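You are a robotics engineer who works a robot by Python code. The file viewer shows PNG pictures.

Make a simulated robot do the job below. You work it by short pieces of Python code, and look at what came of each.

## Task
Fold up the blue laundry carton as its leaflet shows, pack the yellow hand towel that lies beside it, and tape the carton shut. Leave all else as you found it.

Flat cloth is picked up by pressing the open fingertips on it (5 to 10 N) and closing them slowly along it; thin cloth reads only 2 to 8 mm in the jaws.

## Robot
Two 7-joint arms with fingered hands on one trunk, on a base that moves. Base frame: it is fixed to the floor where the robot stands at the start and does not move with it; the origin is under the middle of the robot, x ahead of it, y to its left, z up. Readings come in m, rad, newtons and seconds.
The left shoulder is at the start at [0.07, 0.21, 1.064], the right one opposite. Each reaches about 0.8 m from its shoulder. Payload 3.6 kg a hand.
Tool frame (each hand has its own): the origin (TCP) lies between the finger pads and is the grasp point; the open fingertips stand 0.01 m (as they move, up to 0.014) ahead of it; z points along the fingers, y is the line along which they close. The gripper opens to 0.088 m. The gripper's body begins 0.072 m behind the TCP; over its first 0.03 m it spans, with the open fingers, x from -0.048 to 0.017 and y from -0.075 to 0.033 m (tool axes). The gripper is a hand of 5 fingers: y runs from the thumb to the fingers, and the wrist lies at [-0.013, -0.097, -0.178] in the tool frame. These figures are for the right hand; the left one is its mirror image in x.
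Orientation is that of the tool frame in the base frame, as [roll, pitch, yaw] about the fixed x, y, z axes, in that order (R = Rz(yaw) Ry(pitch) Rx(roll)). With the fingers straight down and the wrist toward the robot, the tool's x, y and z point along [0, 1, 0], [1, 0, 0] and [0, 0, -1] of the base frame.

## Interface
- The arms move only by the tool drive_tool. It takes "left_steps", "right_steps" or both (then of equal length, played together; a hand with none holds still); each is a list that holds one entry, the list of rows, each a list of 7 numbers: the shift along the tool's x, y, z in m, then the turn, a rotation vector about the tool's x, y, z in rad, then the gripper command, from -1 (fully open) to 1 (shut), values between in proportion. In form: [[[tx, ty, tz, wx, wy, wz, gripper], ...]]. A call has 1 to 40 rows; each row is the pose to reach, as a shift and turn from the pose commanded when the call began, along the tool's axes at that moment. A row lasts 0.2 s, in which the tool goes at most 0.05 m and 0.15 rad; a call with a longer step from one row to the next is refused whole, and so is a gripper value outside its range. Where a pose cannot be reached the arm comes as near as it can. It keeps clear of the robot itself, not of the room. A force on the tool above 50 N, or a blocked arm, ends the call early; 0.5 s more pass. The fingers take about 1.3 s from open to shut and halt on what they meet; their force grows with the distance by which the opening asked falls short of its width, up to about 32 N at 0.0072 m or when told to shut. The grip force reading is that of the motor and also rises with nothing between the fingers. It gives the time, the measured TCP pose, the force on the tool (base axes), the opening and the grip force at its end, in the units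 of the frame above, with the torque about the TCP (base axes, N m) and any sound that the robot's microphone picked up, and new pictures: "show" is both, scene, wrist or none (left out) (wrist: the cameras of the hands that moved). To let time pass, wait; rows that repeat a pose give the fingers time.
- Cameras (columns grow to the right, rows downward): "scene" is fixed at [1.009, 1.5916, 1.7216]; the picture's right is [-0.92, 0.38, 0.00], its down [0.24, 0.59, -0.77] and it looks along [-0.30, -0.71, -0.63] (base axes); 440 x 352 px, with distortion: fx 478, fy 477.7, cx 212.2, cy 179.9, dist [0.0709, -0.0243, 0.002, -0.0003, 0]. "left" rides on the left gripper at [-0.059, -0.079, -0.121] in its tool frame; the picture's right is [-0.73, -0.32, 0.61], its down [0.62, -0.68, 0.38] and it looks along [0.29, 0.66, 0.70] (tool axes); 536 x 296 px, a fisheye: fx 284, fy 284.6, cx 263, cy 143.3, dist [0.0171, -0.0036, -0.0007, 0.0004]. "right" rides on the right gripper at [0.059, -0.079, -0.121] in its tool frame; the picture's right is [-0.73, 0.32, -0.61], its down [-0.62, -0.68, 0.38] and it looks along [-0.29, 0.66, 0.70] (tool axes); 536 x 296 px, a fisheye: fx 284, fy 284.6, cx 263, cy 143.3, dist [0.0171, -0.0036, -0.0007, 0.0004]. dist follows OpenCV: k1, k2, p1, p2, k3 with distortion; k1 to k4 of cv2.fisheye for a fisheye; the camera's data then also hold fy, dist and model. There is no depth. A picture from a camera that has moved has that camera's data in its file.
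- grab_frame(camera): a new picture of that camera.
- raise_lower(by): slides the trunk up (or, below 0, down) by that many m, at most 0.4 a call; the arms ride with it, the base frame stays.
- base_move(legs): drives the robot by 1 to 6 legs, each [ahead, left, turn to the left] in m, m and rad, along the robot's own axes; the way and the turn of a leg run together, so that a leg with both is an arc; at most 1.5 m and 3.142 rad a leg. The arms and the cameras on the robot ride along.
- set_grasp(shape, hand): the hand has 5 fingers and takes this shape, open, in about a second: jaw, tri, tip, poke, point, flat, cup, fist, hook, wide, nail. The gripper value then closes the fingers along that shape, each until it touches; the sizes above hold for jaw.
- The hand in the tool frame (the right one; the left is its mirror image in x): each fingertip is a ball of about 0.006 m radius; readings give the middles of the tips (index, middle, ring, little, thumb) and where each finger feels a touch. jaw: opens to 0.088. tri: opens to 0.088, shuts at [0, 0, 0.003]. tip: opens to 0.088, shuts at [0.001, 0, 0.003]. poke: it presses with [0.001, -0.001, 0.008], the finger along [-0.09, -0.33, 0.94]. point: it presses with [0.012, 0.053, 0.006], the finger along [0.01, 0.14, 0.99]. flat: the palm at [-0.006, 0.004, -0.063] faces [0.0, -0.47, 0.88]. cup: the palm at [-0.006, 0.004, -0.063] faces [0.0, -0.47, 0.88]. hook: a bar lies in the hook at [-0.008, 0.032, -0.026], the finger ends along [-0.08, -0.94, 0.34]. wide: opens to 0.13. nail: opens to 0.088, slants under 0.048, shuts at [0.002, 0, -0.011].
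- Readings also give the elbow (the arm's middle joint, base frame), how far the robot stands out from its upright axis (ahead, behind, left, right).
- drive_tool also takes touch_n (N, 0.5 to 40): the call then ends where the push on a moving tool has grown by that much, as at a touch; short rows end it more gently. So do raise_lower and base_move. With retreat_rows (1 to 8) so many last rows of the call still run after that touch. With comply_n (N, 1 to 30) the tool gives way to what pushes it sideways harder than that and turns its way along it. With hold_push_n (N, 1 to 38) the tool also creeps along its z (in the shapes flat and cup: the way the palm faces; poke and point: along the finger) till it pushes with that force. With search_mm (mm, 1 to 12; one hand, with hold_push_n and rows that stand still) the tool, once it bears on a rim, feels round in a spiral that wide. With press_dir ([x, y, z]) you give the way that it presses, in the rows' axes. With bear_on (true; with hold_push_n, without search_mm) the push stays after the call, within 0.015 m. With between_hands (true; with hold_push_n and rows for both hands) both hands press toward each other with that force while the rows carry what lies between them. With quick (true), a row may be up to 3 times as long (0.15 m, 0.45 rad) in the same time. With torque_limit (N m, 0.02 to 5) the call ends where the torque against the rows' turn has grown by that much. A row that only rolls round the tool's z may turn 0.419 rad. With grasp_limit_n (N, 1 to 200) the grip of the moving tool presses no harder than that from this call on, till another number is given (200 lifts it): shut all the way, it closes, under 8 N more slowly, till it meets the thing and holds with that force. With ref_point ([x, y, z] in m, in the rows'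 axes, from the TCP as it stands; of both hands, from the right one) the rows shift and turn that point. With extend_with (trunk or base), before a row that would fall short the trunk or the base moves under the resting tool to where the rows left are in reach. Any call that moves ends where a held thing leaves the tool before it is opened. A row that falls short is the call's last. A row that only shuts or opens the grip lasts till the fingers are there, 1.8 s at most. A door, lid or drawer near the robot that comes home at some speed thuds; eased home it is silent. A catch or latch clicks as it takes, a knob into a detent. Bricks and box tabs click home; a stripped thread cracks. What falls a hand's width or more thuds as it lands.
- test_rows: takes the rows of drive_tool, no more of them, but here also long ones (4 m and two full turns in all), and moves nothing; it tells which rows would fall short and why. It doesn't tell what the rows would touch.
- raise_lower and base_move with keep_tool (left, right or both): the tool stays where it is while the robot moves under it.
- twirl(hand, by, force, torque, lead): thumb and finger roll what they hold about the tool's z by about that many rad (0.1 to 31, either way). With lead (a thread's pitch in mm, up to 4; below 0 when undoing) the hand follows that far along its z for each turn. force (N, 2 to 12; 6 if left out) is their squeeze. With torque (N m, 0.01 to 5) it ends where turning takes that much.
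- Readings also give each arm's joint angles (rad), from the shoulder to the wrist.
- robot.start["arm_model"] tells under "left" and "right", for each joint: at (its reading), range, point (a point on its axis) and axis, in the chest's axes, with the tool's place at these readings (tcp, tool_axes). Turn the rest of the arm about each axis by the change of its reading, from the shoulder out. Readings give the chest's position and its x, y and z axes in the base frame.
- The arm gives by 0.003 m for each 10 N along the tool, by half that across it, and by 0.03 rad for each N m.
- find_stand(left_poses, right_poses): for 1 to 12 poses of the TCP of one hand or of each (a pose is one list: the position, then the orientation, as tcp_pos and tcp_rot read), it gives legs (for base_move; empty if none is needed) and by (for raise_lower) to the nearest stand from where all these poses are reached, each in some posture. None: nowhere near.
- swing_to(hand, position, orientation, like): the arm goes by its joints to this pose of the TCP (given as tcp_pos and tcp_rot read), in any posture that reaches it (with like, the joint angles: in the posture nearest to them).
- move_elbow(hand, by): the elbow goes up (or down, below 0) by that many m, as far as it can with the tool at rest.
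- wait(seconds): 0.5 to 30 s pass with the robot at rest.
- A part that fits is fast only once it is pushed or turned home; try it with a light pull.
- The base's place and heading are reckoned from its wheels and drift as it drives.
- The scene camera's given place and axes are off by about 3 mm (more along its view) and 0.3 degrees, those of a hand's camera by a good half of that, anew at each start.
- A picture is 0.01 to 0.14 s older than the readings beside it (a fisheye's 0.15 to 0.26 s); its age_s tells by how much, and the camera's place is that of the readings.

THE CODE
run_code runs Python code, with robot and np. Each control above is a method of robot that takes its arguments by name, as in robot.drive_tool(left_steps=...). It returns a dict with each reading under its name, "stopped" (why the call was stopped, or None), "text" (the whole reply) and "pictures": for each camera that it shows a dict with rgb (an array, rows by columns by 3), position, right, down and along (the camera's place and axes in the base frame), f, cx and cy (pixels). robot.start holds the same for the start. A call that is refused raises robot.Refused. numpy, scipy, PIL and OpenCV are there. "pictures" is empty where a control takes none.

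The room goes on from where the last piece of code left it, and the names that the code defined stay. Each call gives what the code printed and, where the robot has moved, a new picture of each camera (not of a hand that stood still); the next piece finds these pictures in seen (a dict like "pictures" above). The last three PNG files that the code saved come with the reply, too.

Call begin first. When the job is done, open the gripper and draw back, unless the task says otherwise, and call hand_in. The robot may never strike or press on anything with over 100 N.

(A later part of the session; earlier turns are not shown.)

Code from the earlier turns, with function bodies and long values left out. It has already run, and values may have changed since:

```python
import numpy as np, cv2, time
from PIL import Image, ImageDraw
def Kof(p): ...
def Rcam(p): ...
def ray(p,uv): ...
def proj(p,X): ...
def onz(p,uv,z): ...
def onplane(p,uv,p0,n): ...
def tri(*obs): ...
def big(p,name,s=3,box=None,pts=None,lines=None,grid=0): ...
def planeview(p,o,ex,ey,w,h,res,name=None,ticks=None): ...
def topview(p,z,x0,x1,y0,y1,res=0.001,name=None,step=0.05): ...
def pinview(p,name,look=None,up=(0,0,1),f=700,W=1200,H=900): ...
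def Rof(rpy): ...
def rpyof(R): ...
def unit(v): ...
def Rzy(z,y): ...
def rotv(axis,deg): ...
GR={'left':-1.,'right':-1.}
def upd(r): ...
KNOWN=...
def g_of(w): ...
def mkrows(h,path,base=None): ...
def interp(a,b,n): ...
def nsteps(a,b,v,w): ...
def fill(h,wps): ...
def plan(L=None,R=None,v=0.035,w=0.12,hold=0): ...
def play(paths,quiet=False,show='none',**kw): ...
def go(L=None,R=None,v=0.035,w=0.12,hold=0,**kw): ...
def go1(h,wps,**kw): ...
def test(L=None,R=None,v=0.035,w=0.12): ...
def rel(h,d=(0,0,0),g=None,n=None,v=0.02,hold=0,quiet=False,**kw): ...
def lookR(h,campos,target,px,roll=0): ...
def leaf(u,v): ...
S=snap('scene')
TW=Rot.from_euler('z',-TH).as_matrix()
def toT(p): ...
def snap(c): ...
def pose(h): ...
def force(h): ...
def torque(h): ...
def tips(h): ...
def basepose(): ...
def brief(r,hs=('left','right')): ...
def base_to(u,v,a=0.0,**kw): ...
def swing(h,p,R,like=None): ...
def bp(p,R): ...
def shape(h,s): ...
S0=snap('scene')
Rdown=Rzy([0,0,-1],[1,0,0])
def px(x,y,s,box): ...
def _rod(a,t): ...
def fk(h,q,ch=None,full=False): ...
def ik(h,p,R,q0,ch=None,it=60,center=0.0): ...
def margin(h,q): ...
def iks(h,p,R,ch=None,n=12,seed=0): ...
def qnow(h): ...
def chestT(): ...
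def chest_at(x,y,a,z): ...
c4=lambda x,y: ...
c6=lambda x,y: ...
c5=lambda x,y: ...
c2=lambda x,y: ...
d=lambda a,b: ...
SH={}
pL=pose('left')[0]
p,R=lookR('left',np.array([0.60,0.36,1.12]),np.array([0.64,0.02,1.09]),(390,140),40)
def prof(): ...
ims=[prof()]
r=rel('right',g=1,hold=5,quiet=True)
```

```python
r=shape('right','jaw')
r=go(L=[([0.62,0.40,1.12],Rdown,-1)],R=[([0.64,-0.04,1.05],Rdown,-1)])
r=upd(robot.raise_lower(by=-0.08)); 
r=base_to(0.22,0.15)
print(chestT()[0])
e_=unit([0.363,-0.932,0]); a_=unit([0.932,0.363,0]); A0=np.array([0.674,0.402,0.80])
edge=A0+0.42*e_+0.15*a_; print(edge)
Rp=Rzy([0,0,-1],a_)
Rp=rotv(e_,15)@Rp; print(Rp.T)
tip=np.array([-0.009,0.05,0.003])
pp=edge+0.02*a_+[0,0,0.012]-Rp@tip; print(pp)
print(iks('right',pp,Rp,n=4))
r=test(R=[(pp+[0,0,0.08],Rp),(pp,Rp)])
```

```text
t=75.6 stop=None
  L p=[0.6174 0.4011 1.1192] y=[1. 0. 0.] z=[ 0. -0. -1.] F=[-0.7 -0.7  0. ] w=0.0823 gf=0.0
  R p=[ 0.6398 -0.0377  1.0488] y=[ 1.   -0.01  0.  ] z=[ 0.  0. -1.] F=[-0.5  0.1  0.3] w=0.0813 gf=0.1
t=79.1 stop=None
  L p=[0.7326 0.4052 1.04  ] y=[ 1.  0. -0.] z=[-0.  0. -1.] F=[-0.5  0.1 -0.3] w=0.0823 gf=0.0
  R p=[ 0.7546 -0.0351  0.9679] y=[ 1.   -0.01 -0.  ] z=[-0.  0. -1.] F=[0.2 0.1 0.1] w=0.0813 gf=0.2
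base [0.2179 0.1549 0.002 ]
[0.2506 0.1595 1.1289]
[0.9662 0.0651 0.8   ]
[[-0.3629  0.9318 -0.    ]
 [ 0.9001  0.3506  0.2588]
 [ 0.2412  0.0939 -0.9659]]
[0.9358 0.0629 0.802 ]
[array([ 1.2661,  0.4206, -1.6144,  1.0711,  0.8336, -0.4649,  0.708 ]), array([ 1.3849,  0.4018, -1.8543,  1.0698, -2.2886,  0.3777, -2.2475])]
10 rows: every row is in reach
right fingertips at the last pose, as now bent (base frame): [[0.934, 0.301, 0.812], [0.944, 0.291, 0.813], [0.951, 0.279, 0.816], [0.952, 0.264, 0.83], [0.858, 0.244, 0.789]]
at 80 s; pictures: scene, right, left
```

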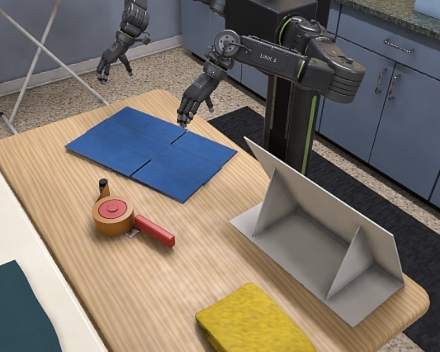

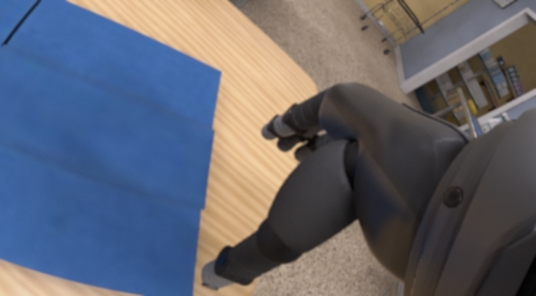

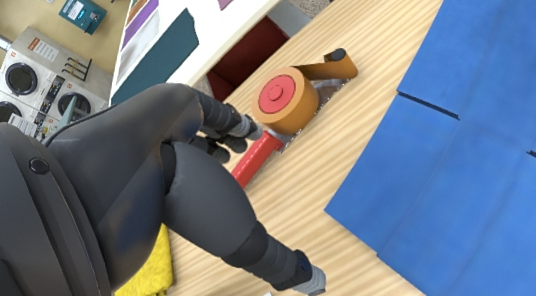

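```python
r=shape('right','hook')
Rp=Rzy([0,0,-1],a_)
tip=np.array([-0.009,0.031,-0.008])
pp=edge+0.025*a_+[0,0,0.011]-Rp@tip; print(pp)
r=go(R=[(pp+[0,0,0.06],Rp)])
r=go(R=[(pp,Rp)],v=0.01,touch_n=3); print(tips('right'))
piv=A0+0.09*e_
path=[]
for k in range(1,13):
    Q=rotv([0,0,1],-2*k)
    path.append((piv+Q@(pp-piv),Q@Rp,-1))
r=play({'right':path}); print(tips('right'))
S=snap('scene'); topview(S,0.812,0.4,1.2,-0.3,0.7,0.001,'top0.png',0.1);
```

```text
[0.9573 0.0713 0.803 ]
t=86.3 stop=None
  R p=[0.9539 0.0686 0.8665] y=[0.93 0.36 0.  ] z=[ 0. -0. -1.] F=[ 0.1 -0.2 -0.1] w=0.0399 gf=0.1
  right hand out of reach, approached as far as the arm can: row 8 (row 8: joint 7 at its end (1 is at the shoulder); short by 0.006 m and 0.017 rad)
t=87.4 stop=None
  R p=[0.9519 0.0679 0.8559] y=[ 0.94  0.35 -0.  ] z=[-0. -0. -1.] F=[-0.4  0.1  0.3] w=0.0399 gf=0.1
  right hand out of reach, approached as far as the arm can: row 2 (row 2: joint 7 at its end (1 is at the shoulder); short by 0.006 m and 0.0 rad)
[[0.9759 0.084  0.8695]
 [0.9829 0.072  0.8636]
 [0.9852 0.0545 0.8684]
 [0.9831 0.0379 0.8819]
 [0.9764 0.1212 0.8911]]
Traceback (most recent call last):
  File "code22", line 13, in <module>
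    r=play({'right':path}); print(tips('right'))
Refused: row 1 steps farther than a row can; nothing moved
at 87 s; pictures: scene, right
```

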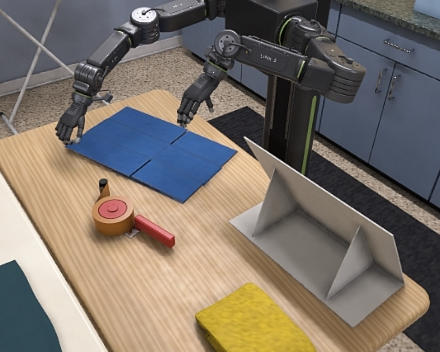

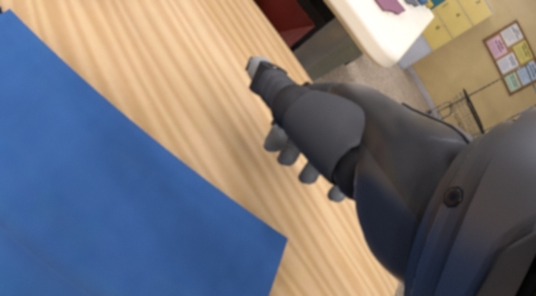

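```python
lib5=r'''
class Short(Exception): pass
def play(paths,quiet=False,show='none',strict=True,**kw):
    n=len(next(iter(paths.values()))); i=0
    while i<n:
        args={h+'_steps':[mkrows(h,paths[h][i:i+40])] for h in paths}
        r=upd(robot.drive_tool(**args,show=show,**kw))
        for h in paths: GR[h]=paths[h][i:i+40][-1][2]
        i+=40
        if r['stopped'] or 'out of reach' in r['text']: break
    bad='out of reach' in r['text'] or (r['stopped'] and 'touch_n' not in kw and 'torque_limit' not in kw)
    if not quiet or bad: brief(r,tuple(paths))
    if bad and strict: raise Short('fell short or stopped')
    return r
def brief(r,hs=('left','right')):
    s='t=%.1f'%(r['t'])
    for h in hs:
        p,R=pose(h)
        s+='\n  %s p=%s y=%s z=%s F=%s w=%.4f gf=%.1f q=%s'%(h[0].upper(),p,R[:,1].round(2),R[:,2].round(2),force(h).round(1),r[h+'_width'],r[h+'_gripper_force'],qnow(h).round(1))
    ex=[l for l in r['text'].split('\n') if l.strip() and not any(l.startswith(k) for k in KNOWN) and 'allow a turn' not in l]
    if ex: s+='\n  '+'\n  '.join(ex)
    print(s)
'''
open('lib5.py','w').write(lib5); exec(lib5)
print(qnow('right'))
r=go(R=[([0.86,0.0,0.95],Rdown),([0.78,-0.05,1.05],Rdown)])
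sol=iks('right',np.array([0.78,-0.05,1.05]),Rdown,n=10); print(sol)
```

```text
[ 1.487  0.208 -1.772  0.719 -1.599  0.723 -2.923]
t=89.7
  R p=[ 0.7763 -0.0508  1.0456] y=[1.   0.   0.01] z=[ 0.01  0.   -1.  ] F=[-0.5  1.3  0.2] w=0.0399 gf=0.1 q=[ 2.1  0.9 -1.9  1.9 -1.8  1.2 -2.1]
[array([ 2.1025,  0.9095, -1.9035,  1.8891, -1.7879,  1.1891, -2.108 ]), array([-0.6983,  2.3781,  0.773 ,  1.8897,  1.5245, -0.9089,  1.0762]), array([-0.68  ,  2.3926,  0.7454,  1.8892, -1.6038,  0.8883, -2.0643])]
at 90 s; pictures: scene, right
```

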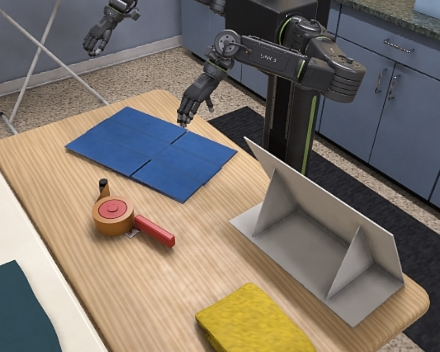

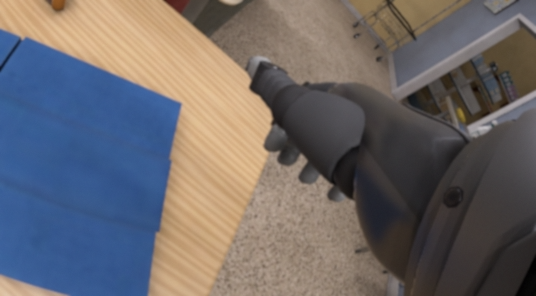

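```python
q,e1,e2=ik('right',np.array([0.78,-0.05,1.05]),Rdown,[1.4,1.0,-1.3,1.89,1.0,-1.0,1.0]); print(q,e1,e2)
r=swing('right',[0.78,-0.05,1.05],Rdown,like=q)
r=go(R=[(pp+[0,0,0.06],Rp)])
r=go(R=[(pp,Rp)],v=0.01,touch_n=3); print(tips('right'))
r=play({'right':path}); print(tips('right'))
S=snap('scene'); topview(S,0.812,0.4,1.2,-0.3,0.7,0.001,'top0.png',0.1);
```

```text
[ 1.7843  0.9355 -1.4993  1.8898  1.2324 -1.3837  0.9758] 6.877282448835534e-05 0.00020173541235939693
t=93.6
  R p=[ 0.7795 -0.0514  1.0504] y=[ 1. -0.  0.] z=[ 0. -0. -1.] F=[ 1.  -0.2  0. ] w=0.0399 gf=0.0 q=[ 1.9  0.9 -1.7  1.9  1.3 -1.3  1. ]
t=96.5
  R p=[0.9585 0.0741 0.8613] y=[ 0.93  0.37 -0.01] z=[-0.01 -0.   -1.  ] F=[-0.9  0.   0.5] w=0.0399 gf=0.0 q=[ 1.4  0.2 -1.6  0.6  1.5 -0.8  0.1]
t=99.8
  R p=[0.9562 0.0717 0.8021] y=[ 0.93  0.37 -0.01] z=[-0.01 -0.   -1.  ] F=[-0.1  0.3  0.2] w=0.0399 gf=0.1 q=[ 1.3  0.1 -1.6  0.5  1.5 -0.7  0. ]
[[0.9786 0.0883 0.8153]
 [0.9871 0.0762 0.8097]
 [0.9897 0.0587 0.8145]
 [0.9878 0.0421 0.8279]
 [0.9799 0.1252 0.8373]]
t=102.9
  R p=[ 0.8356 -0.0098  0.8039] y=[ 1.   -0.06  0.01] z=[ 0.01  0.   -1.  ] F=[-0.7  0.2 -0.3] w=0.0402 gf=0.1 q=[ 1.5  0.7 -1.9  1.6  0.8 -0.9  1.4]
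[[ 0.8643 -0.0041  0.8188]
 [ 0.8654 -0.0186  0.8121]
 [ 0.8603 -0.0356  0.8168]
 [ 0.8514 -0.0499  0.83  ]
 [ 0.8789  0.0289  0.8399]]
at 103 s; pictures: scene, right, top0.png
```

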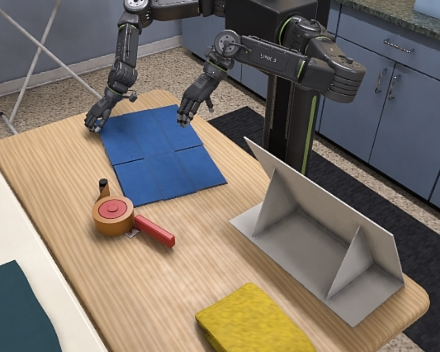

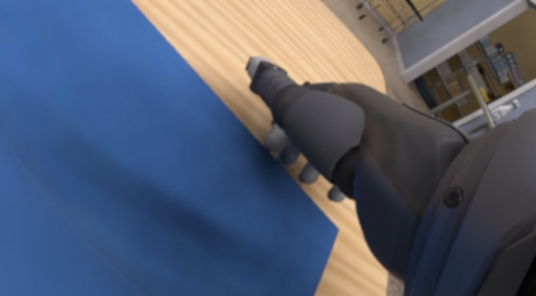

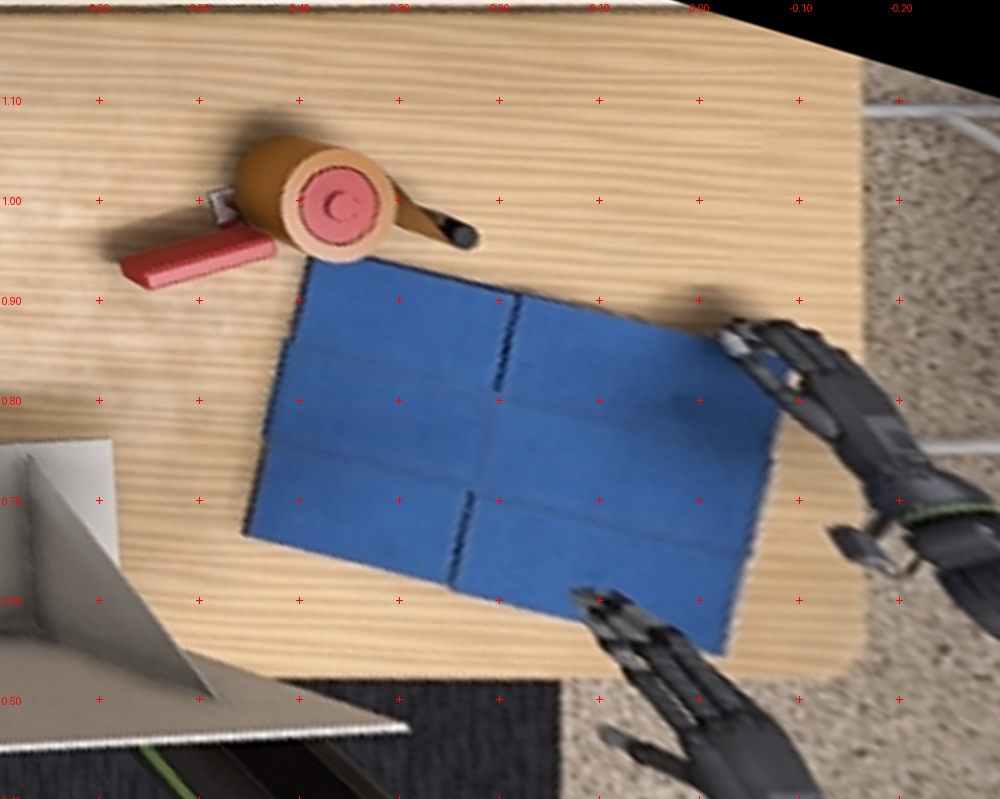

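```python
r=go(R=[(pose('right')[0]+[0.02,0,0.0],None),(pose('right')[0]+[0.02,0,0.08],None),([0.75,-0.08,1.0],Rdown)])
S=snap('scene'); c=snap('left')
a=np.array(big(S0,None,5,(70,160,200,270))); b=np.array(big(S,None,5,(70,160,200,270)))
Image.fromarray(np.hstack([a,b])).save('a.png')
topview(c,0.807,0.55,1.1,-0.1,0.6,0.0007,'top0.png',0.05);
```

```text
t=105.3
  R p=[ 0.7522 -0.0779  0.9987] y=[1. 0. 0.] z=[ 0. -0. -1.] F=[-0.1  0.1 -0.6] w=0.0400 gf=0.1 q=[ 1.9  1.1 -1.8  2.   1.2 -1.2  1.1]
at 105 s; pictures: scene, right, a.png, top0.png
```

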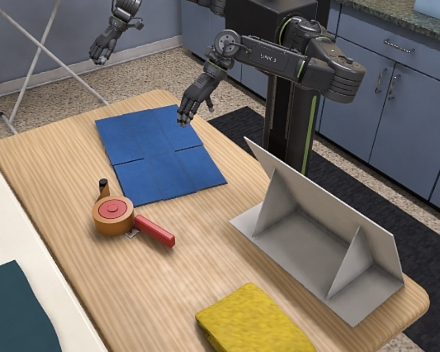

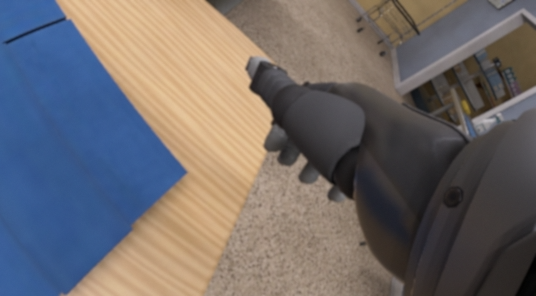

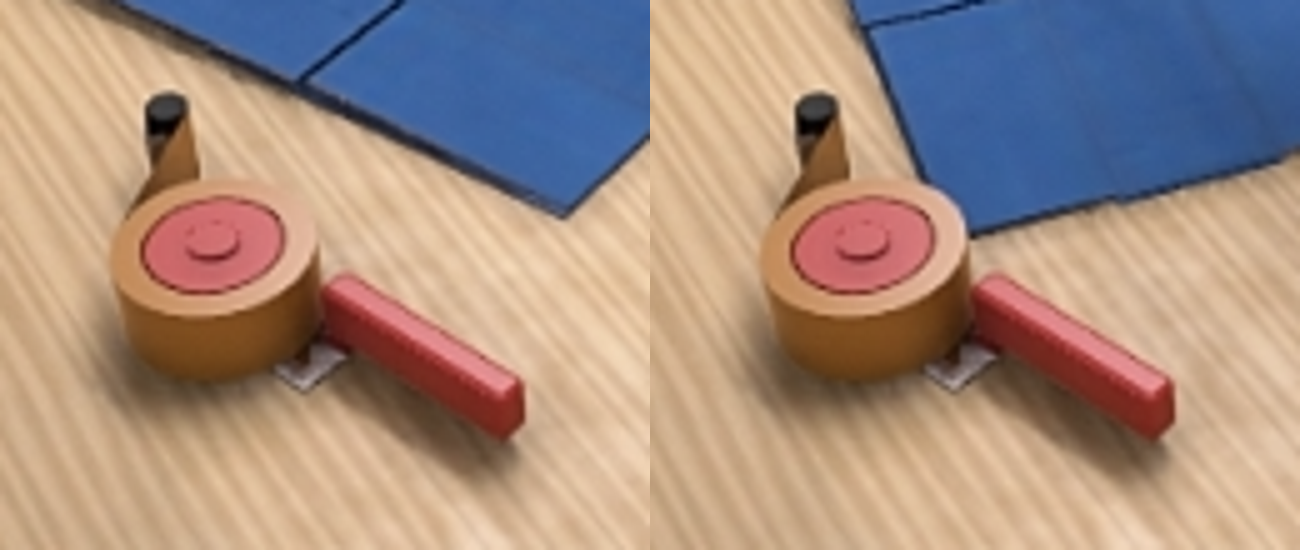

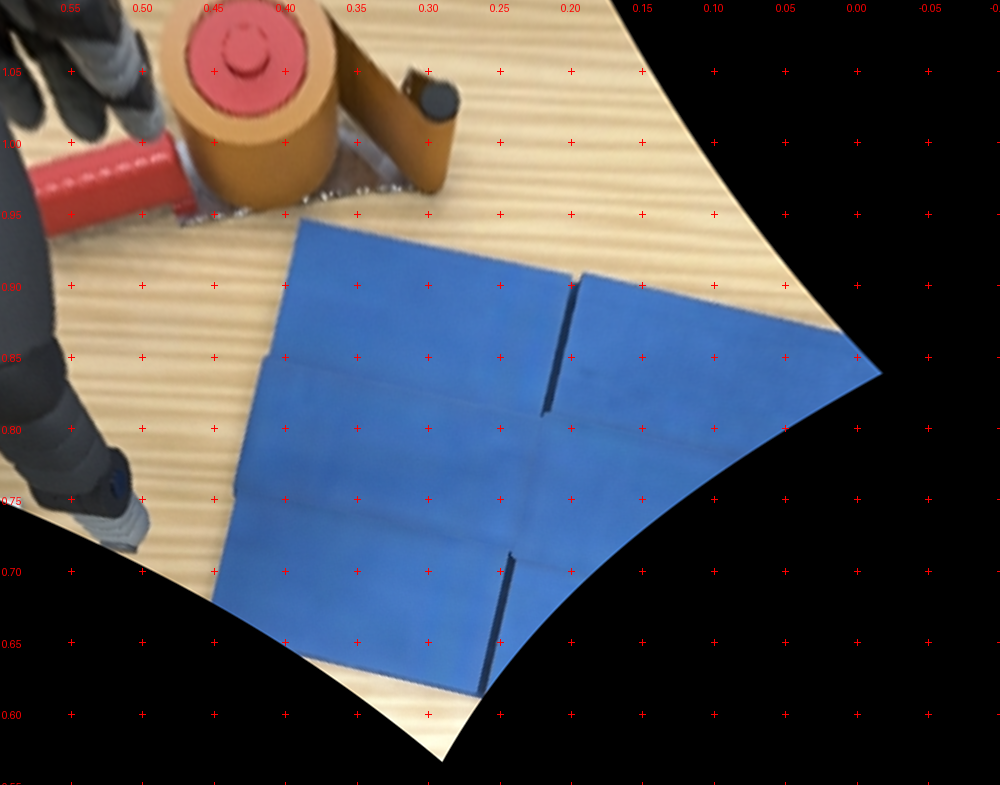

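```python
def Rz(deg): return rotv([0,0,1],deg)
h0=-12.5; a_=Rz(h0)@[1,0,0]; e_=Rz(h0)@[0,-1,0]; A0=np.array([0.80,0.426,0.80])
R1=Rz(h0)@Rdown
p1=A0+0.022*e_
r=go(L=[(p1+[0,0,0.04],R1,-0.7)])
r=rel('left',[0,0,-0.035],v=0.005,touch_n=4); print(tips('left'))
p1=pose('left')[0]
tgt=np.array([0.72,0.35-0.022,p1[2]])
r=go(L=[(p1,R1),(p1+[-0.03,0,0],Rz(-8)@Rdown),(tgt,Rdown)],v=0.01,hold_push_n=7)
r=go(L=[(tgt+[0,0.0,0.05],Rdown),([0.70,0.40,1.0],Rdown)])
c=snap('left');S=snap('scene');d=snap('right')
a=topview(c,0.807,0.5,1.0,-0.2,0.5,0.001,None,0.05);b=topview(S,0.812,0.5,1.0,-0.2,0.5,0.001,None,0.05);e=topview(d,0.819,0.5,1.0,-0.2,0.5,0.001,None,0.05)
Image.fromarray(np.vstack([np.hstack([np.array(a),np.array(e)]),np.hstack([np.array(b),np.array(b)*0])])).save('a.png')
```

```text
t=107.3
  L p=[0.7974 0.4051 0.8394] y=[ 0.98 -0.22 -0.01] z=[-0.01  0.   -1.  ] F=[-0.1 -0.9  0.1] w=0.0788 gf=0.0 q=[ 1.4  1.  -1.7  1.8  1.  -0.8  0.8]
t=109.3
  L p=[0.7963 0.4045 0.8183] y=[ 0.98 -0.22 -0.  ] z=[-0. -0. -1.] F=[-1.  -0.4  0.4] w=0.0740 gf=0.0 q=[ 1.4  1.  -1.7  1.7  0.9 -0.8  0.8]
  left_touch: [-, [0.005, 0.0449, 0.0106], -, -, -]
  stopped in row 8 (left hand): the force on the tool changed by as much as was asked; the commanded pose now lies on the row's line, as far along as the tool got
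[[0.8405 0.3873 0.8157]
 [0.8407 0.4035 0.8141]
 [0.8447 0.4178 0.8194]
 [0.847  0.4305 0.8313]
 [0.7531 0.4148 0.8153]]
t=112.8
  L p=[0.7214 0.3298 0.8192] y=[1.   0.01 0.01] z=[ 0.01 -0.   -1.  ] F=[2.1 5.4 9.2] w=0.0726 gf=0.0 q=[ 1.3  0.9 -1.6  2.1  0.6 -1.2  1.4]
  left_touch: [-, [0.0058, 0.0433, 0.0103], -, -, [-0.0016, -0.0496, 0.0083]]
t=115.5
  L p=[0.7017 0.399  0.9958] y=[ 1.   -0.   -0.01] z=[-0.01  0.   -1.  ] F=[1.3 0.2 0.4] w=0.0745 gf=0.1 q=[ 1.6  1.2 -1.5  2.2  1.1 -1.3  1.1]
at 115 s; pictures: scene, left, a.png
```

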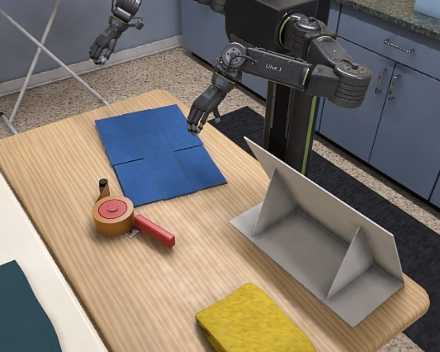

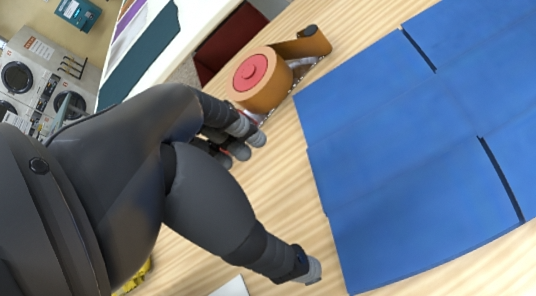

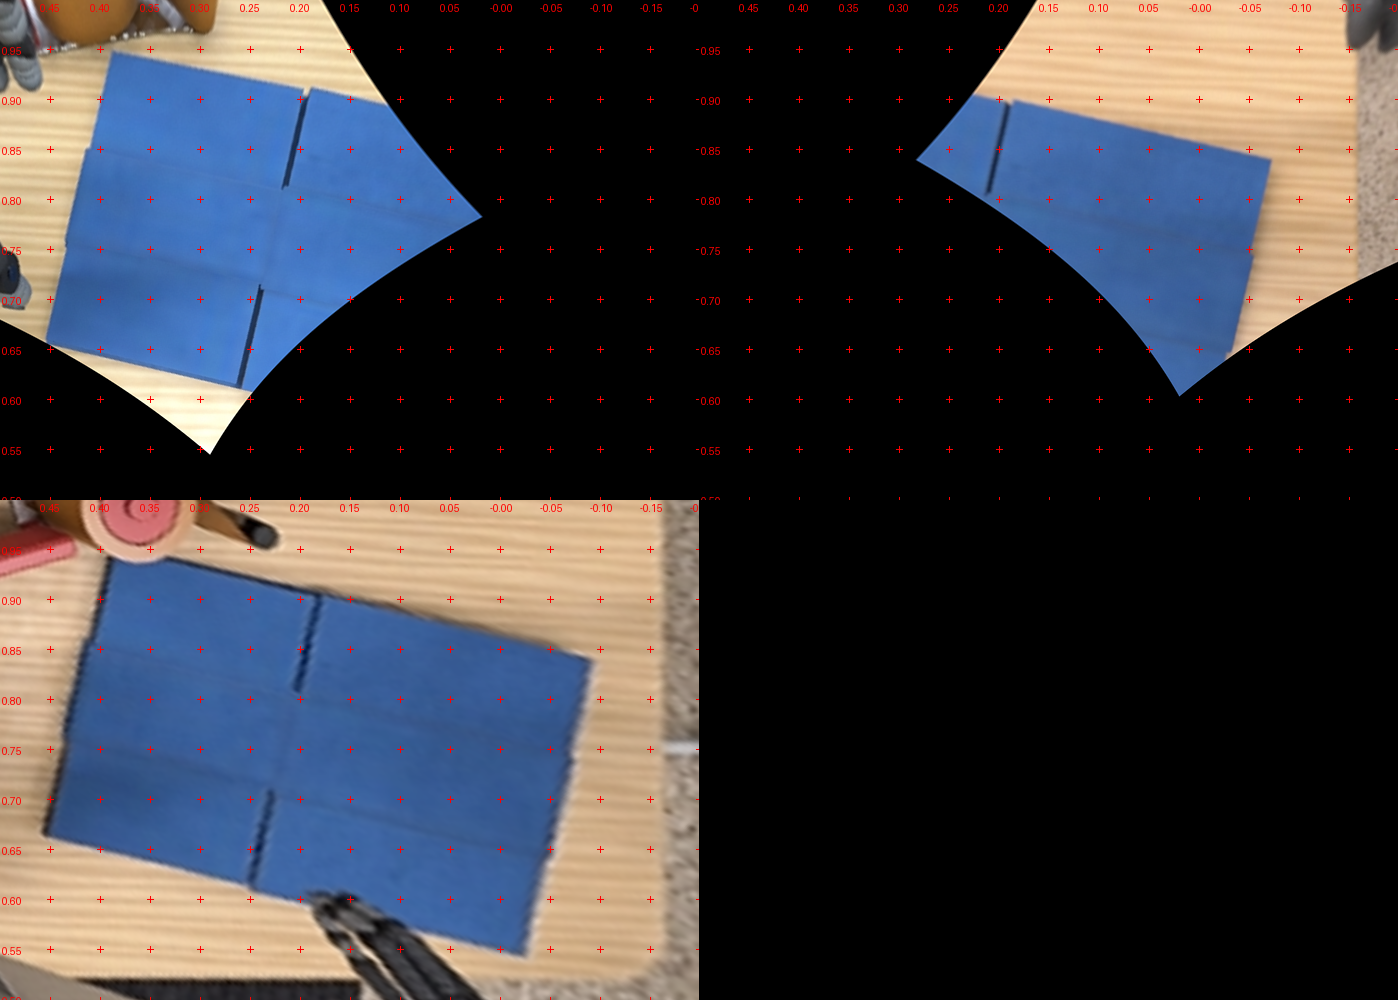

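```python
lib6=r'''
def Rz(deg): return rotv([0,0,1],deg)
_a=TW@np.array([0.3166,1.0966,0.80]); _b=TW@np.array([0.4494,1.1328,1.062]); _c=TW@np.array([0.5681,0.7355,1.062]); _bb=TW@np.array([0.4919,1.1445,0.80])
_w=_c-_b+[0,-0.015,0]
LEAF=np.array([p+_w*t for t in np.linspace(0,1,22) for p in list(np.linspace(_a,_b,15))+list(np.linspace(_a,_bb,10))]+[p+_w*t for t in (0.2,0.8) for p in np.linspace(_bb,_a+0.75*(_b-_a),10)])
def segd(P,a,b):
    d=b-a; t=np.clip((P-a)@d/(d@d),0,1); return np.linalg.norm(P-(a+t[:,None]*d),axis=1).min()
def caps(h,q,ch=None):
    p,R,P,A=fk(h,q,ch,True); s=-1 if h=='left' else 1
    return [(P[1],P[3],0.06),(P[3],P[5],0.05),(P[5],p+R@[-0.013*s,-0.055,-0.12],0.045),(p+R@[-0.013*s,-0.055,-0.12],p+R@[-0.013*s,0.02,-0.04],0.035),(p+R@[0.059*s,-0.079,-0.125],p+R@[0.059*s,-0.09,-0.145],0.02)]
def clear(h,q=None,ch=None,P=None):
    q=qnow(h) if q is None else q
    return round(min(segd(LEAF if P is None else P,a,b)-r for a,b,r in caps(h,q,ch)),3)
def follow(h,path,q0=None,ch=None,center=0.0):
    q=qnow(h) if q0 is None else q0; out=[]
    for p,R,*_ in path:
        q,e,a=ik(h,p,R,q,ch,40,center); out.append((q,e,a))
    return out
def report(h,path,q0=None,ch=None,center=0.0):
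    o=follow(h,path,q0,ch,center)
    print(h,'maxerr %.3f %.3f minmargin %.2f leaf %.3f'%(max(x[1] for x in o),max(x[2] for x in o),min(margin(h,x[0]) for x in o),min(clear(h,x[0],ch) for x in o)),'qend',o[-1][0].round(2))
    return o
'''
open('lib6.py','w').write(lib6); exec(lib6)
print(LEAF.min(0),LEAF.max(0),clear('left'))
RA=Rzy([0,0,-1],Rz(30)@e_)
for yaw in (0,30,45,60):
    RA=Rzy([0,0,-1],Rz(yaw)@e_)
    pa=A0-0.03*e_+[0,0,0.011]
    pl=plan(L=[(pa+[0,0,0.1],RA),(pa,RA),(pa+0.1*e_,RA)])
    print(yaw,end=' ');report('left',pl['left']);
```

```text
[0.5533 0.5696 0.8   ] [0.7619 1.0059 1.062 ] 0.125
0 left maxerr 0.002 0.010 minmargin 0.03 leaf -0.009 qend [ 1.66  0.55 -2.33  1.06  2.79 -1.05 -1.85]
30 left maxerr 0.000 0.000 minmargin 0.17 leaf -0.037 qend [ 1.25  0.85 -1.53  1.38  1.92 -0.89 -0.96]
45 left maxerr 0.000 0.000 minmargin 0.18 leaf -0.035 qend [ 1.28  0.9  -1.6   1.52  1.72 -0.72 -0.54]
60 left maxerr 0.000 0.000 minmargin 0.18 leaf -0.024 qend [ 1.31  0.94 -1.65  1.63  1.39 -0.64 -0.01]
at 115 s; pictures: none, as the robot has not moved
```

```python
RB=rotv(a_,-5)@Rz(h0+3)@Rdown
print(RB.T)
pa=A0-0.03*e_+[0,0,0.03]
pl=plan(L=[(pa+[0,0,0.05],RB,-0.8),(pa,RB)]); report('left',pl['left'])
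r=play(pl)
r=rel('left',[0,0,-0.03],v=0.005,touch_n=2.5); print(tips('left'))
p1=pose('left')[0]+[0,0,0.0005]
r=go(L=[(p1+0.02*e_,RB),(p1+0.13*e_+[-0.01,0,0],Rz(6)@RB)],v=0.008)
c=snap('left');S=snap('scene');d=snap('right')
a=topview(c,0.807,0.5,1.0,-0.25,0.45,0.001,None,0.05);b=topview(S,0.812,0.5,1.0,-0.25,0.45,0.001,None,0.05);e=topview(d,0.819,0.5,1.0,-0.25,0.45,0.001,None,0.05)
Image.fromarray(np.vstack([np.hstack([np.array(a),np.array(e)]),np.hstack([np.array(b),np.array(b)*0])])).save('a.png')
```

```text
[[ 0.1642  0.9826 -0.087 ]
 [ 0.9862 -0.1652 -0.0046]
 [-0.0189 -0.0851 -0.9962]]
left maxerr 0.000 0.000 minmargin 0.18 leaf 0.007 qend [ 1.31  1.08 -1.61  1.62  1.16 -0.7   0.58]
t=117.4
  L p=[0.8074 0.454  0.8317] y=[ 0.99 -0.16 -0.01] z=[-0.02 -0.09 -1.  ] F=[ 0.3 -0.2  0.5] w=0.0789 gf=0.0 q=[ 1.3  1.1 -1.6  1.6  1.2 -0.7  0.6]
t=119.1
  L p=[0.8072 0.4538 0.811 ] y=[ 0.99 -0.16 -0.  ] z=[-0.02 -0.08 -1.  ] F=[-0.1  0.   0.5] w=0.0792 gf=0.1 q=[ 1.3  1.1 -1.6  1.6  1.1 -0.7  0.6]
  left_touch: [-, [0.0137, 0.047, 0.0102], -, -, -]
  stopped in row 6 (left hand): the force on the tool changed by as much as was asked; the commanded pose now lies on the row's line, as far along as the tool got
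[[0.8509 0.4419 0.8088]
 [0.8536 0.4552 0.8057]
 [0.8564 0.4691 0.809 ]
 [0.8565 0.4835 0.8208]
 [0.7603 0.4615 0.8096]]
t=123.3
  L p=[0.7666 0.3261 0.8119] y=[ 1.   -0.07 -0.  ] z=[-0.01 -0.09 -1.  ] F=[-0.2  0.6  1.1] w=0.0780 gf=0.1 q=[ 1.2  0.9 -1.6  1.9  0.7 -1.   1.2]
  left_touch: [-, -, -, -, [-0.0048, -0.0427, 0.0049]]
at 123 s; pictures: scene, left, a.png
```

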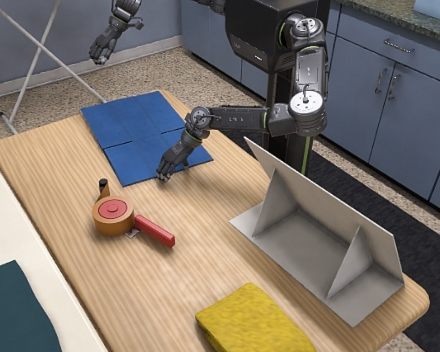

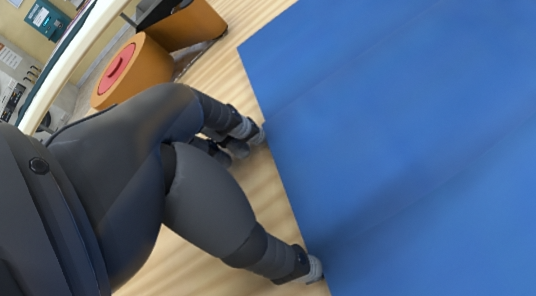

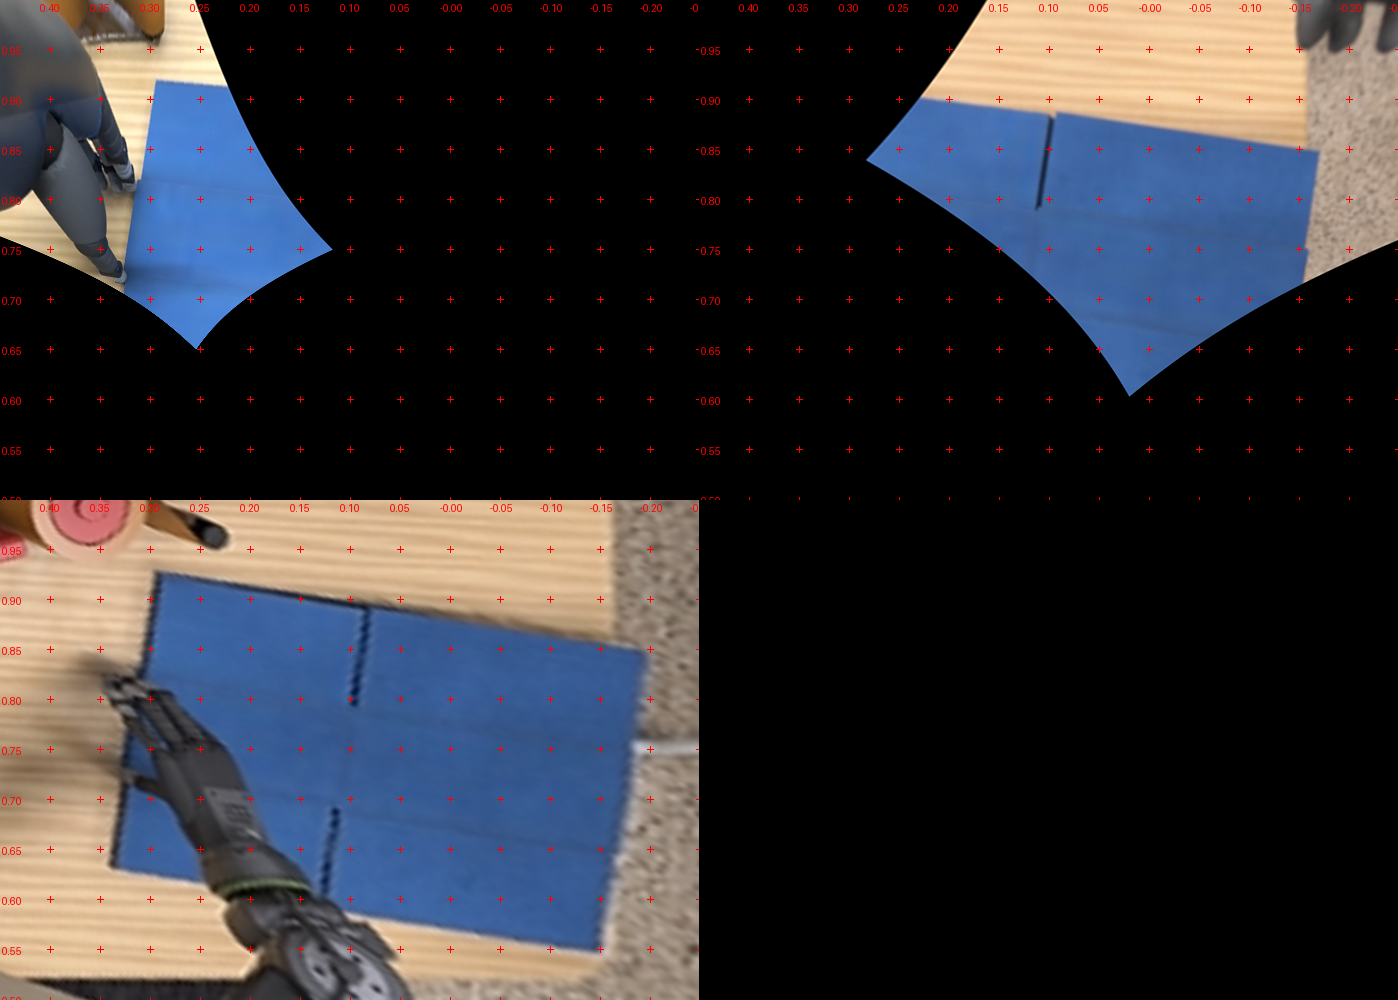

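```python
h0=-8.7; a_=Rz(h0)@[1,0,0]; e_=Rz(h0)@[0,-1,0]
p1,R1=pose('left')
r=go(L=[(p1+0.05*e_,Rz(2)@R1)],v=0.008)
p1,R1=pose('left')
r=go(L=[(p1-0.02*e_,R1),(p1-0.03*e_+[0,0,0.06],R1)])
r=shape('right','flat')
c=snap('left');S=snap('scene');d=snap('right')
a=topview(c,0.807,0.5,1.0,-0.25,0.45,0.001,None,0.05);b=topview(S,0.812,0.5,1.0,-0.25,0.45,0.001,None,0.05);e=topview(d,0.819,0.5,1.0,-0.25,0.45,0.001,None,0.05)
Image.fromarray(np.vstack([np.hstack([np.array(a),np.array(e)]),np.hstack([np.array(b),np.array(b)*0])])).save('a.png')
def Rflat(f,n):
    f=unit(f); n=np.array(n,float); n=unit(n-f*(n@f)); return Rzy(0.471*f+0.882*n,0.882*f-0.471*n)
Z=np.array([0,0,1.])
A0=np.array([0.763,0.272,0.80])
for yaw in (0,10,20,30):
    RA=Rzy([0,0,-1],Rz(yaw)@e_)
    pa=A0-0.02*e_+[0,0,0.011]
    pl=plan(L=[(pa+[0,0,0.1],RA),(pa,RA)])
    print(yaw,end=' ');report('left',pl['left'],center=0.3);
KR=np.array([-0.009,0.058,-0.023])
def rpose(th,beta,yaw=0):
    t=np.radians(th); b=np.radians(beta)
    C=A0+0.28*e_+0.2*(np.cos(t)*e_+np.sin(t)*Z)
    n=-np.sin(b)*e_+np.cos(b)*Z; f=rotv(n,yaw)@(-np.cos(b)*e_-np.sin(b)*Z)
    R=Rflat(f,n); return C-R@KR,R
for yaw in (0,-20,20):
    p,R=rpose(4,60,yaw); print(yaw,R.T[0])
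    pl=plan(R=[(p+0.04*e_+[0,0,0.12],R),(p,R),rpose(30,70,yaw),rpose(60,90,yaw),rpose(90,100,yaw),rpose(110,110,yaw)]); report('right',pl['right'],center=0.3)
```

```text
t=125.3
  L p=[0.7598 0.2784 0.8118] y=[ 1.   -0.03 -0.  ] z=[-0.01 -0.09 -1.  ] F=[0.2 1.4 1. ] w=0.0761 gf=0.0 q=[ 1.2  0.8 -1.5  1.9  0.6 -1.1  1.3]
  left_touch: [-, -, -, -, [-0.0048, -0.0433, 0.0063]]
t=126.5
  L p=[0.7646 0.3072 0.8742] y=[ 1.   -0.03 -0.  ] z=[-0.   -0.09 -1.  ] F=[ 0.4 -0.3  0.2] w=0.0801 gf=0.1 q=[ 1.3  0.9 -1.5  2.   0.8 -1.2  1.2]
0 left maxerr 0.000 0.000 minmargin 0.19 leaf 0.060 qend [ 1.23  0.66 -1.46  1.29  1.96 -1.15 -1.28]
10 left maxerr 0.000 0.000 minmargin 0.28 leaf 0.057 qend [ 1.18  0.71 -1.39  1.39  1.85 -1.06 -1.07]
20 left maxerr 0.000 0.000 minmargin 0.36 leaf 0.058 qend [ 1.13  0.75 -1.35  1.48  1.72 -0.97 -0.83]
30 left maxerr 0.000 0.000 minmargin 0.36 leaf 0.061 qend [ 1.1   0.79 -1.33  1.57  1.58 -0.9  -0.58]
0 [ 0.9885 -0.1513 -0.    ]
right maxerr 0.000 0.000 minmargin 0.03 leaf 0.453 qend [ 2.12  0.41 -2.08  1.62  2.11 -1.23  2.72]
-20 [ 0.903  -0.3112  0.2962]
right maxerr 0.000 0.000 minmargin 0.04 leaf 0.449 qend [ 2.11  0.51 -1.99  1.93  1.64 -1.15  2.96]
20 [ 0.9547  0.0269 -0.2962]
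right maxerr 0.040 0.160 minmargin 0.03 leaf 0.464 qend [ 2.13  0.23 -2.33  1.26  2.62 -1.38  2.47]
at 127 s; pictures: scene, right, left, a.png
```

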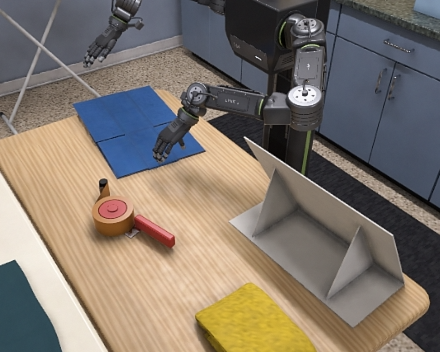

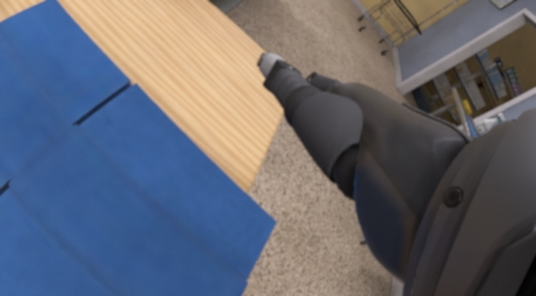

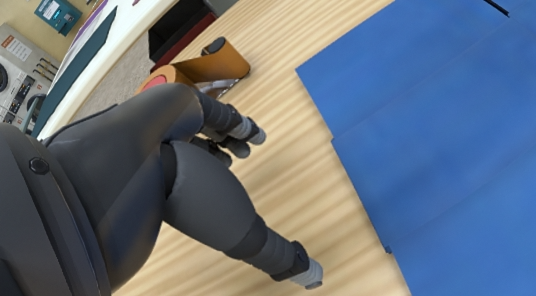

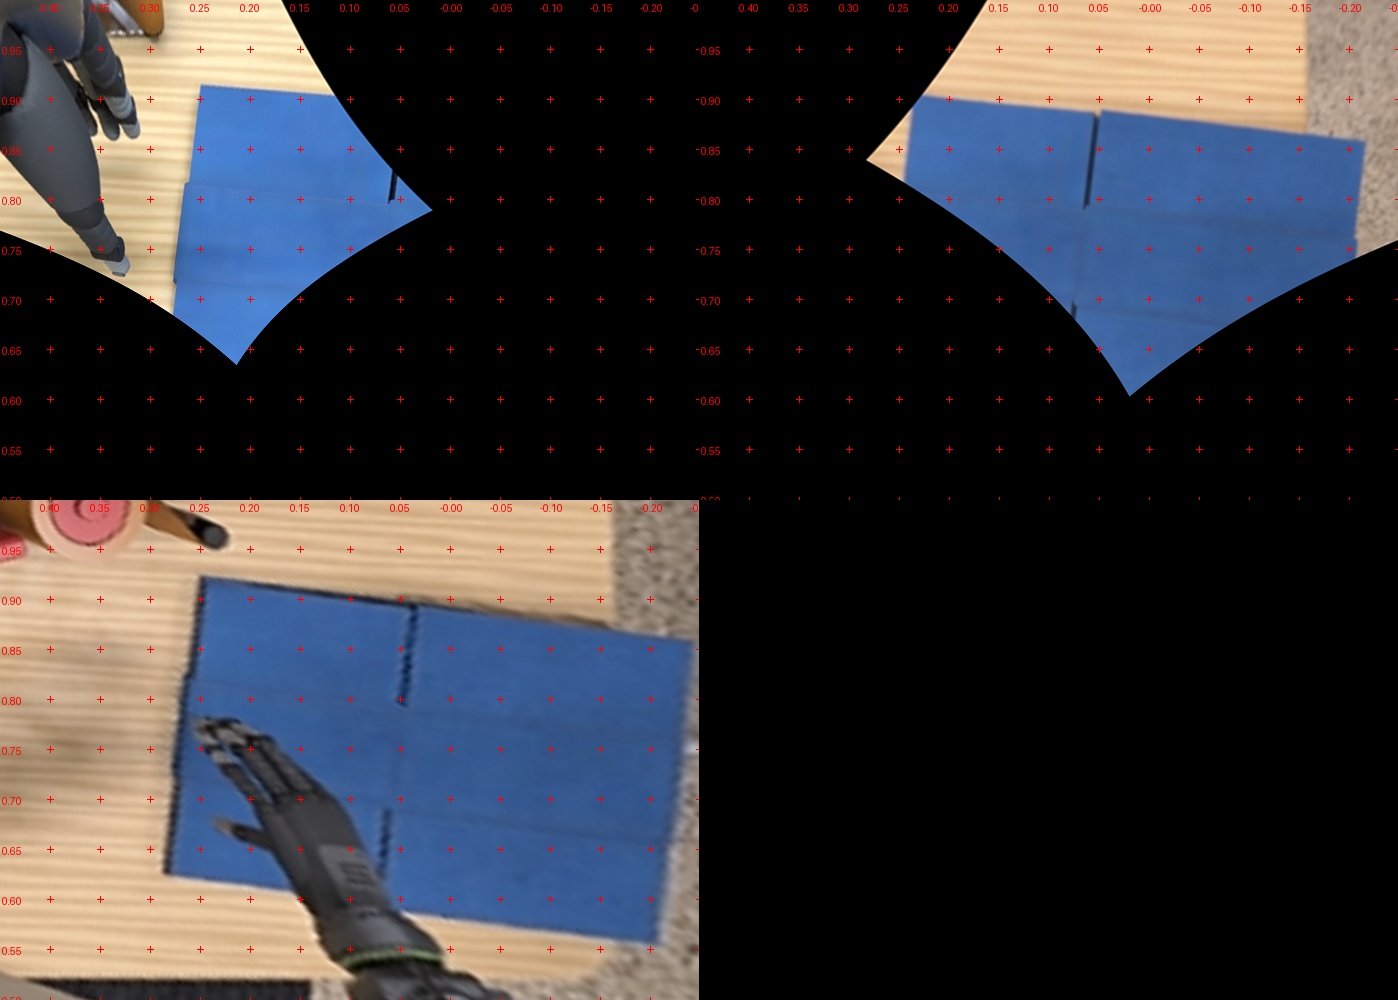

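```python
h0=-6.6; a_=Rz(h0)@[1,0,0]; e_=Rz(h0)@[0,-1,0]; A0=np.array([0.768,0.271,0.80])
KR=np.array([-0.009,0.0655,-0.038])
def Cpos(th):
    t=np.radians(th); return A0+0.28*e_+0.2*(np.cos(t)*e_+np.sin(t)*Z)+0.002*Z
def rpose(th,beta,yaw=0,off=0):
    b=np.radians(beta); C=Cpos(th); C=C+off*unit(C-A0)
    n=np.sin(b)*e_-np.cos(b)*Z; f=rotv(n,yaw)@(-np.cos(b)*e_-np.sin(b)*Z)
    R=Rflat(f,n); return C-R@KR,R
for yaw in (0,-15,15):
    p,R=rpose(4,55,yaw); print(yaw,R.T[0])
    pl=plan(R=[(p+0.04*e_+[0,0,0.12],R),(p,R),rpose(30,60,yaw),rpose(60,70,yaw),rpose(90,80,yaw),rpose(110,90,yaw)]); report('right',pl['right'],center=0.3)
```

```text
0 [-0.9934  0.1149  0.    ]
right maxerr 0.000 0.000 minmargin 0.03 leaf 0.439 qend [ 2.33  0.05 -2.53  1.46  2.3  -1.38 -0.65]
-15 [-0.9766 -0.0364  0.212 ]
right maxerr 0.030 0.146 minmargin 0.03 leaf 0.452 qend [ 2.29  0.09 -2.54  1.46  2.39 -1.38 -0.78]
15 [-0.9425  0.2585 -0.212 ]
right maxerr 0.000 0.000 minmargin 0.03 leaf 0.431 qend [ 2.31  0.21 -2.32  1.71  1.9  -1.38 -0.24]
at 127 s; pictures: none, as the robot has not moved
```

```python
p,R=rpose(4,55,10,0.03)
pl=plan(R=[(p+0.03*e_+[0,0,0.12],R),(p,R),rpose(30,55,10),rpose(60,55,10),rpose(90,55,10),rpose(110,60,10)]); report('right',pl['right'],center=0.3)
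RA=Rzy([0,0,-1],Rz(3)@e_)
pa=A0-0.03*e_-0.009*a_+[0,0,0.03]
r=go(L=[(pa+[0,0,0.06],RA,0.8),(pa,RA)]); print(clear('left'))
r=rel('left',[0,0,-0.03],v=0.005,touch_n=2.5); print(tips('left'))
r=go(R=[(p+0.03*e_+[0,0,0.14],R,-1),(p+0.02*e_,R)]); print(tips('right'))
```

```text
right maxerr 0.000 0.000 minmargin 0.04 leaf 0.517 qend [ 2.05  0.69 -1.99  1.82  1.78 -1.25 -0.32]
t=131.2
  L p=[0.7618 0.3031 0.8295] y=[-0.07 -1.   -0.  ] z=[-0.  0. -1.] F=[ 0.7  0.1 -0.2] w=0.0083 gf=0.1 q=[ 1.2  0.7 -1.4  1.4  1.9 -1.1 -1.2]
0.054
t=132.9
  L p=[0.7625 0.3033 0.8105] y=[-0.06 -1.   -0.01] z=[ 0.    0.01 -1.  ] F=[-0.  -0.2  1.1] w=0.0089 gf=0.0 q=[ 1.2  0.7 -1.4  1.3  1.9 -1.1 -1.2]
  left_touch: [[-0.0081, 0.0106, 0.0101], -, -, -, [-0.003, -0.0141, 0.0102]]
  stopped in row 6 (left hand): the force on the tool changed by as much as was asked; the commanded pose now lies on the row's line, as far along as the tool got
[[0.7569 0.2938 0.8072]
 [0.7703 0.2925 0.8074]
 [0.7845 0.291  0.8095]
 [0.7984 0.2882 0.8205]
 [0.763  0.3138 0.8085]]
t=137.7
  R p=[ 0.6846 -0.3257  0.8096] y=[ 0.25  0.86 -0.44] z=[ 0.03 -0.46 -0.89] F=[-1.1  0.1  0.1] w=0.0805 gf=0.1 q=[ 1.6  1.3 -1.9  1.5  1.7 -1.  -1.3]
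[[ 0.6948 -0.2439  0.7902]
 [ 0.7151 -0.243   0.7863]
 [ 0.7314 -0.251   0.7954]
 [ 0.7448 -0.2662  0.815 ]
 [ 0.6625 -0.2598  0.8195]]
at 138 s; pictures: scene, right, left
```

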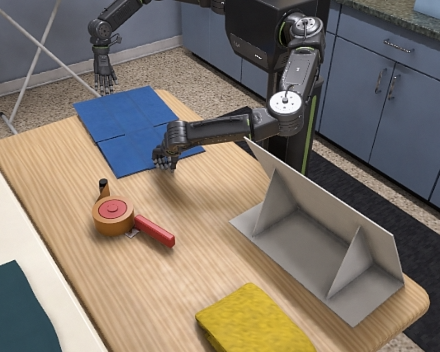

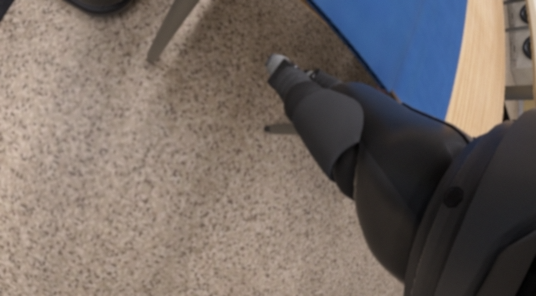

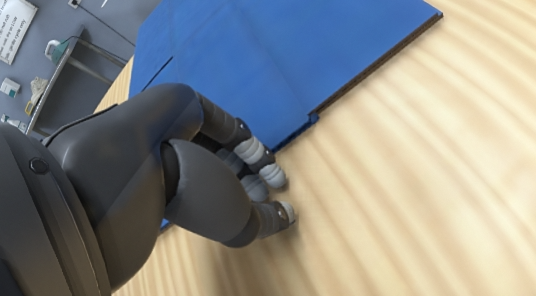

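```python
r=rel('left',0.014*e_,v=0.005)
r=rel('right',-0.065*e_,v=0.004,touch_n=3); print(tips('right'),rpose(4,55,10)[0])
r=upd(robot.wait(seconds=0.5)); brief(r)
```

```text
t=138.8
  L p=[0.7619 0.2883 0.8115] y=[-0.06 -1.   -0.  ] z=[-0.  0. -1.] F=[-0.3 -0.   0.7] w=0.0097 gf=0.0 q=[ 1.2  0.7 -1.4  1.3  1.9 -1.1 -1.2]
  left_touch: [-, [0.0094, 0.0186, 0.0029], -, -, -]
t=141.6
  R p=[ 0.6886 -0.2914  0.8099] y=[ 0.25  0.86 -0.44] z=[ 0.03 -0.46 -0.89] F=[-0.3 -0.7 -0.1] w=0.0805 gf=0.1 q=[ 1.6  1.3 -1.9  1.6  1.7 -1.  -1.1]
  left_touch: [-, [0.0084, 0.0195, 0.0034], -, -, -]
  right_touch: [-, [-0.0089, 0.079, -0.0345], -, -, -]
  stopped in row 12 (right hand): the force on the tool changed by as much as was asked; the commanded pose now lies on the row's line, as far along as the tool got
[[ 0.6986 -0.2096  0.7905]
 [ 0.7196 -0.2075  0.7865]
 [ 0.7353 -0.2166  0.7955]
 [ 0.7487 -0.2317  0.8151]
 [ 0.6665 -0.2254  0.8199]] [ 0.6887 -0.2774  0.8099]
t=142.1
  L p=[0.7625 0.2877 0.8112] y=[-0.06 -1.   -0.  ] z=[-0.  0. -1.] F=[-0.1  2.6  1.6] w=0.0094 gf=0.0 q=[ 1.2  0.7 -1.4  1.3  1.9 -1.1 -1.2]
  R p=[ 0.6876 -0.2915  0.8104] y=[ 0.25  0.86 -0.44] z=[ 0.03 -0.46 -0.89] F=[ 0.  -2.6 -1.2] w=0.0805 gf=0.1 q=[ 1.6  1.3 -1.9  1.6  1.7 -1.  -1.1]
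  left_mean force: [-0.36, 2.11, 1.93]
  left_touch: [-, [0.0091, 0.0192, 0.0039], -, -, -]
  right_mean force: [0.06, -1.91, -0.7]
  right_touch: [-, [-0.0081, 0.0803, -0.0351], -, -, -]
at 142 s; pictures: scene, right, left
```

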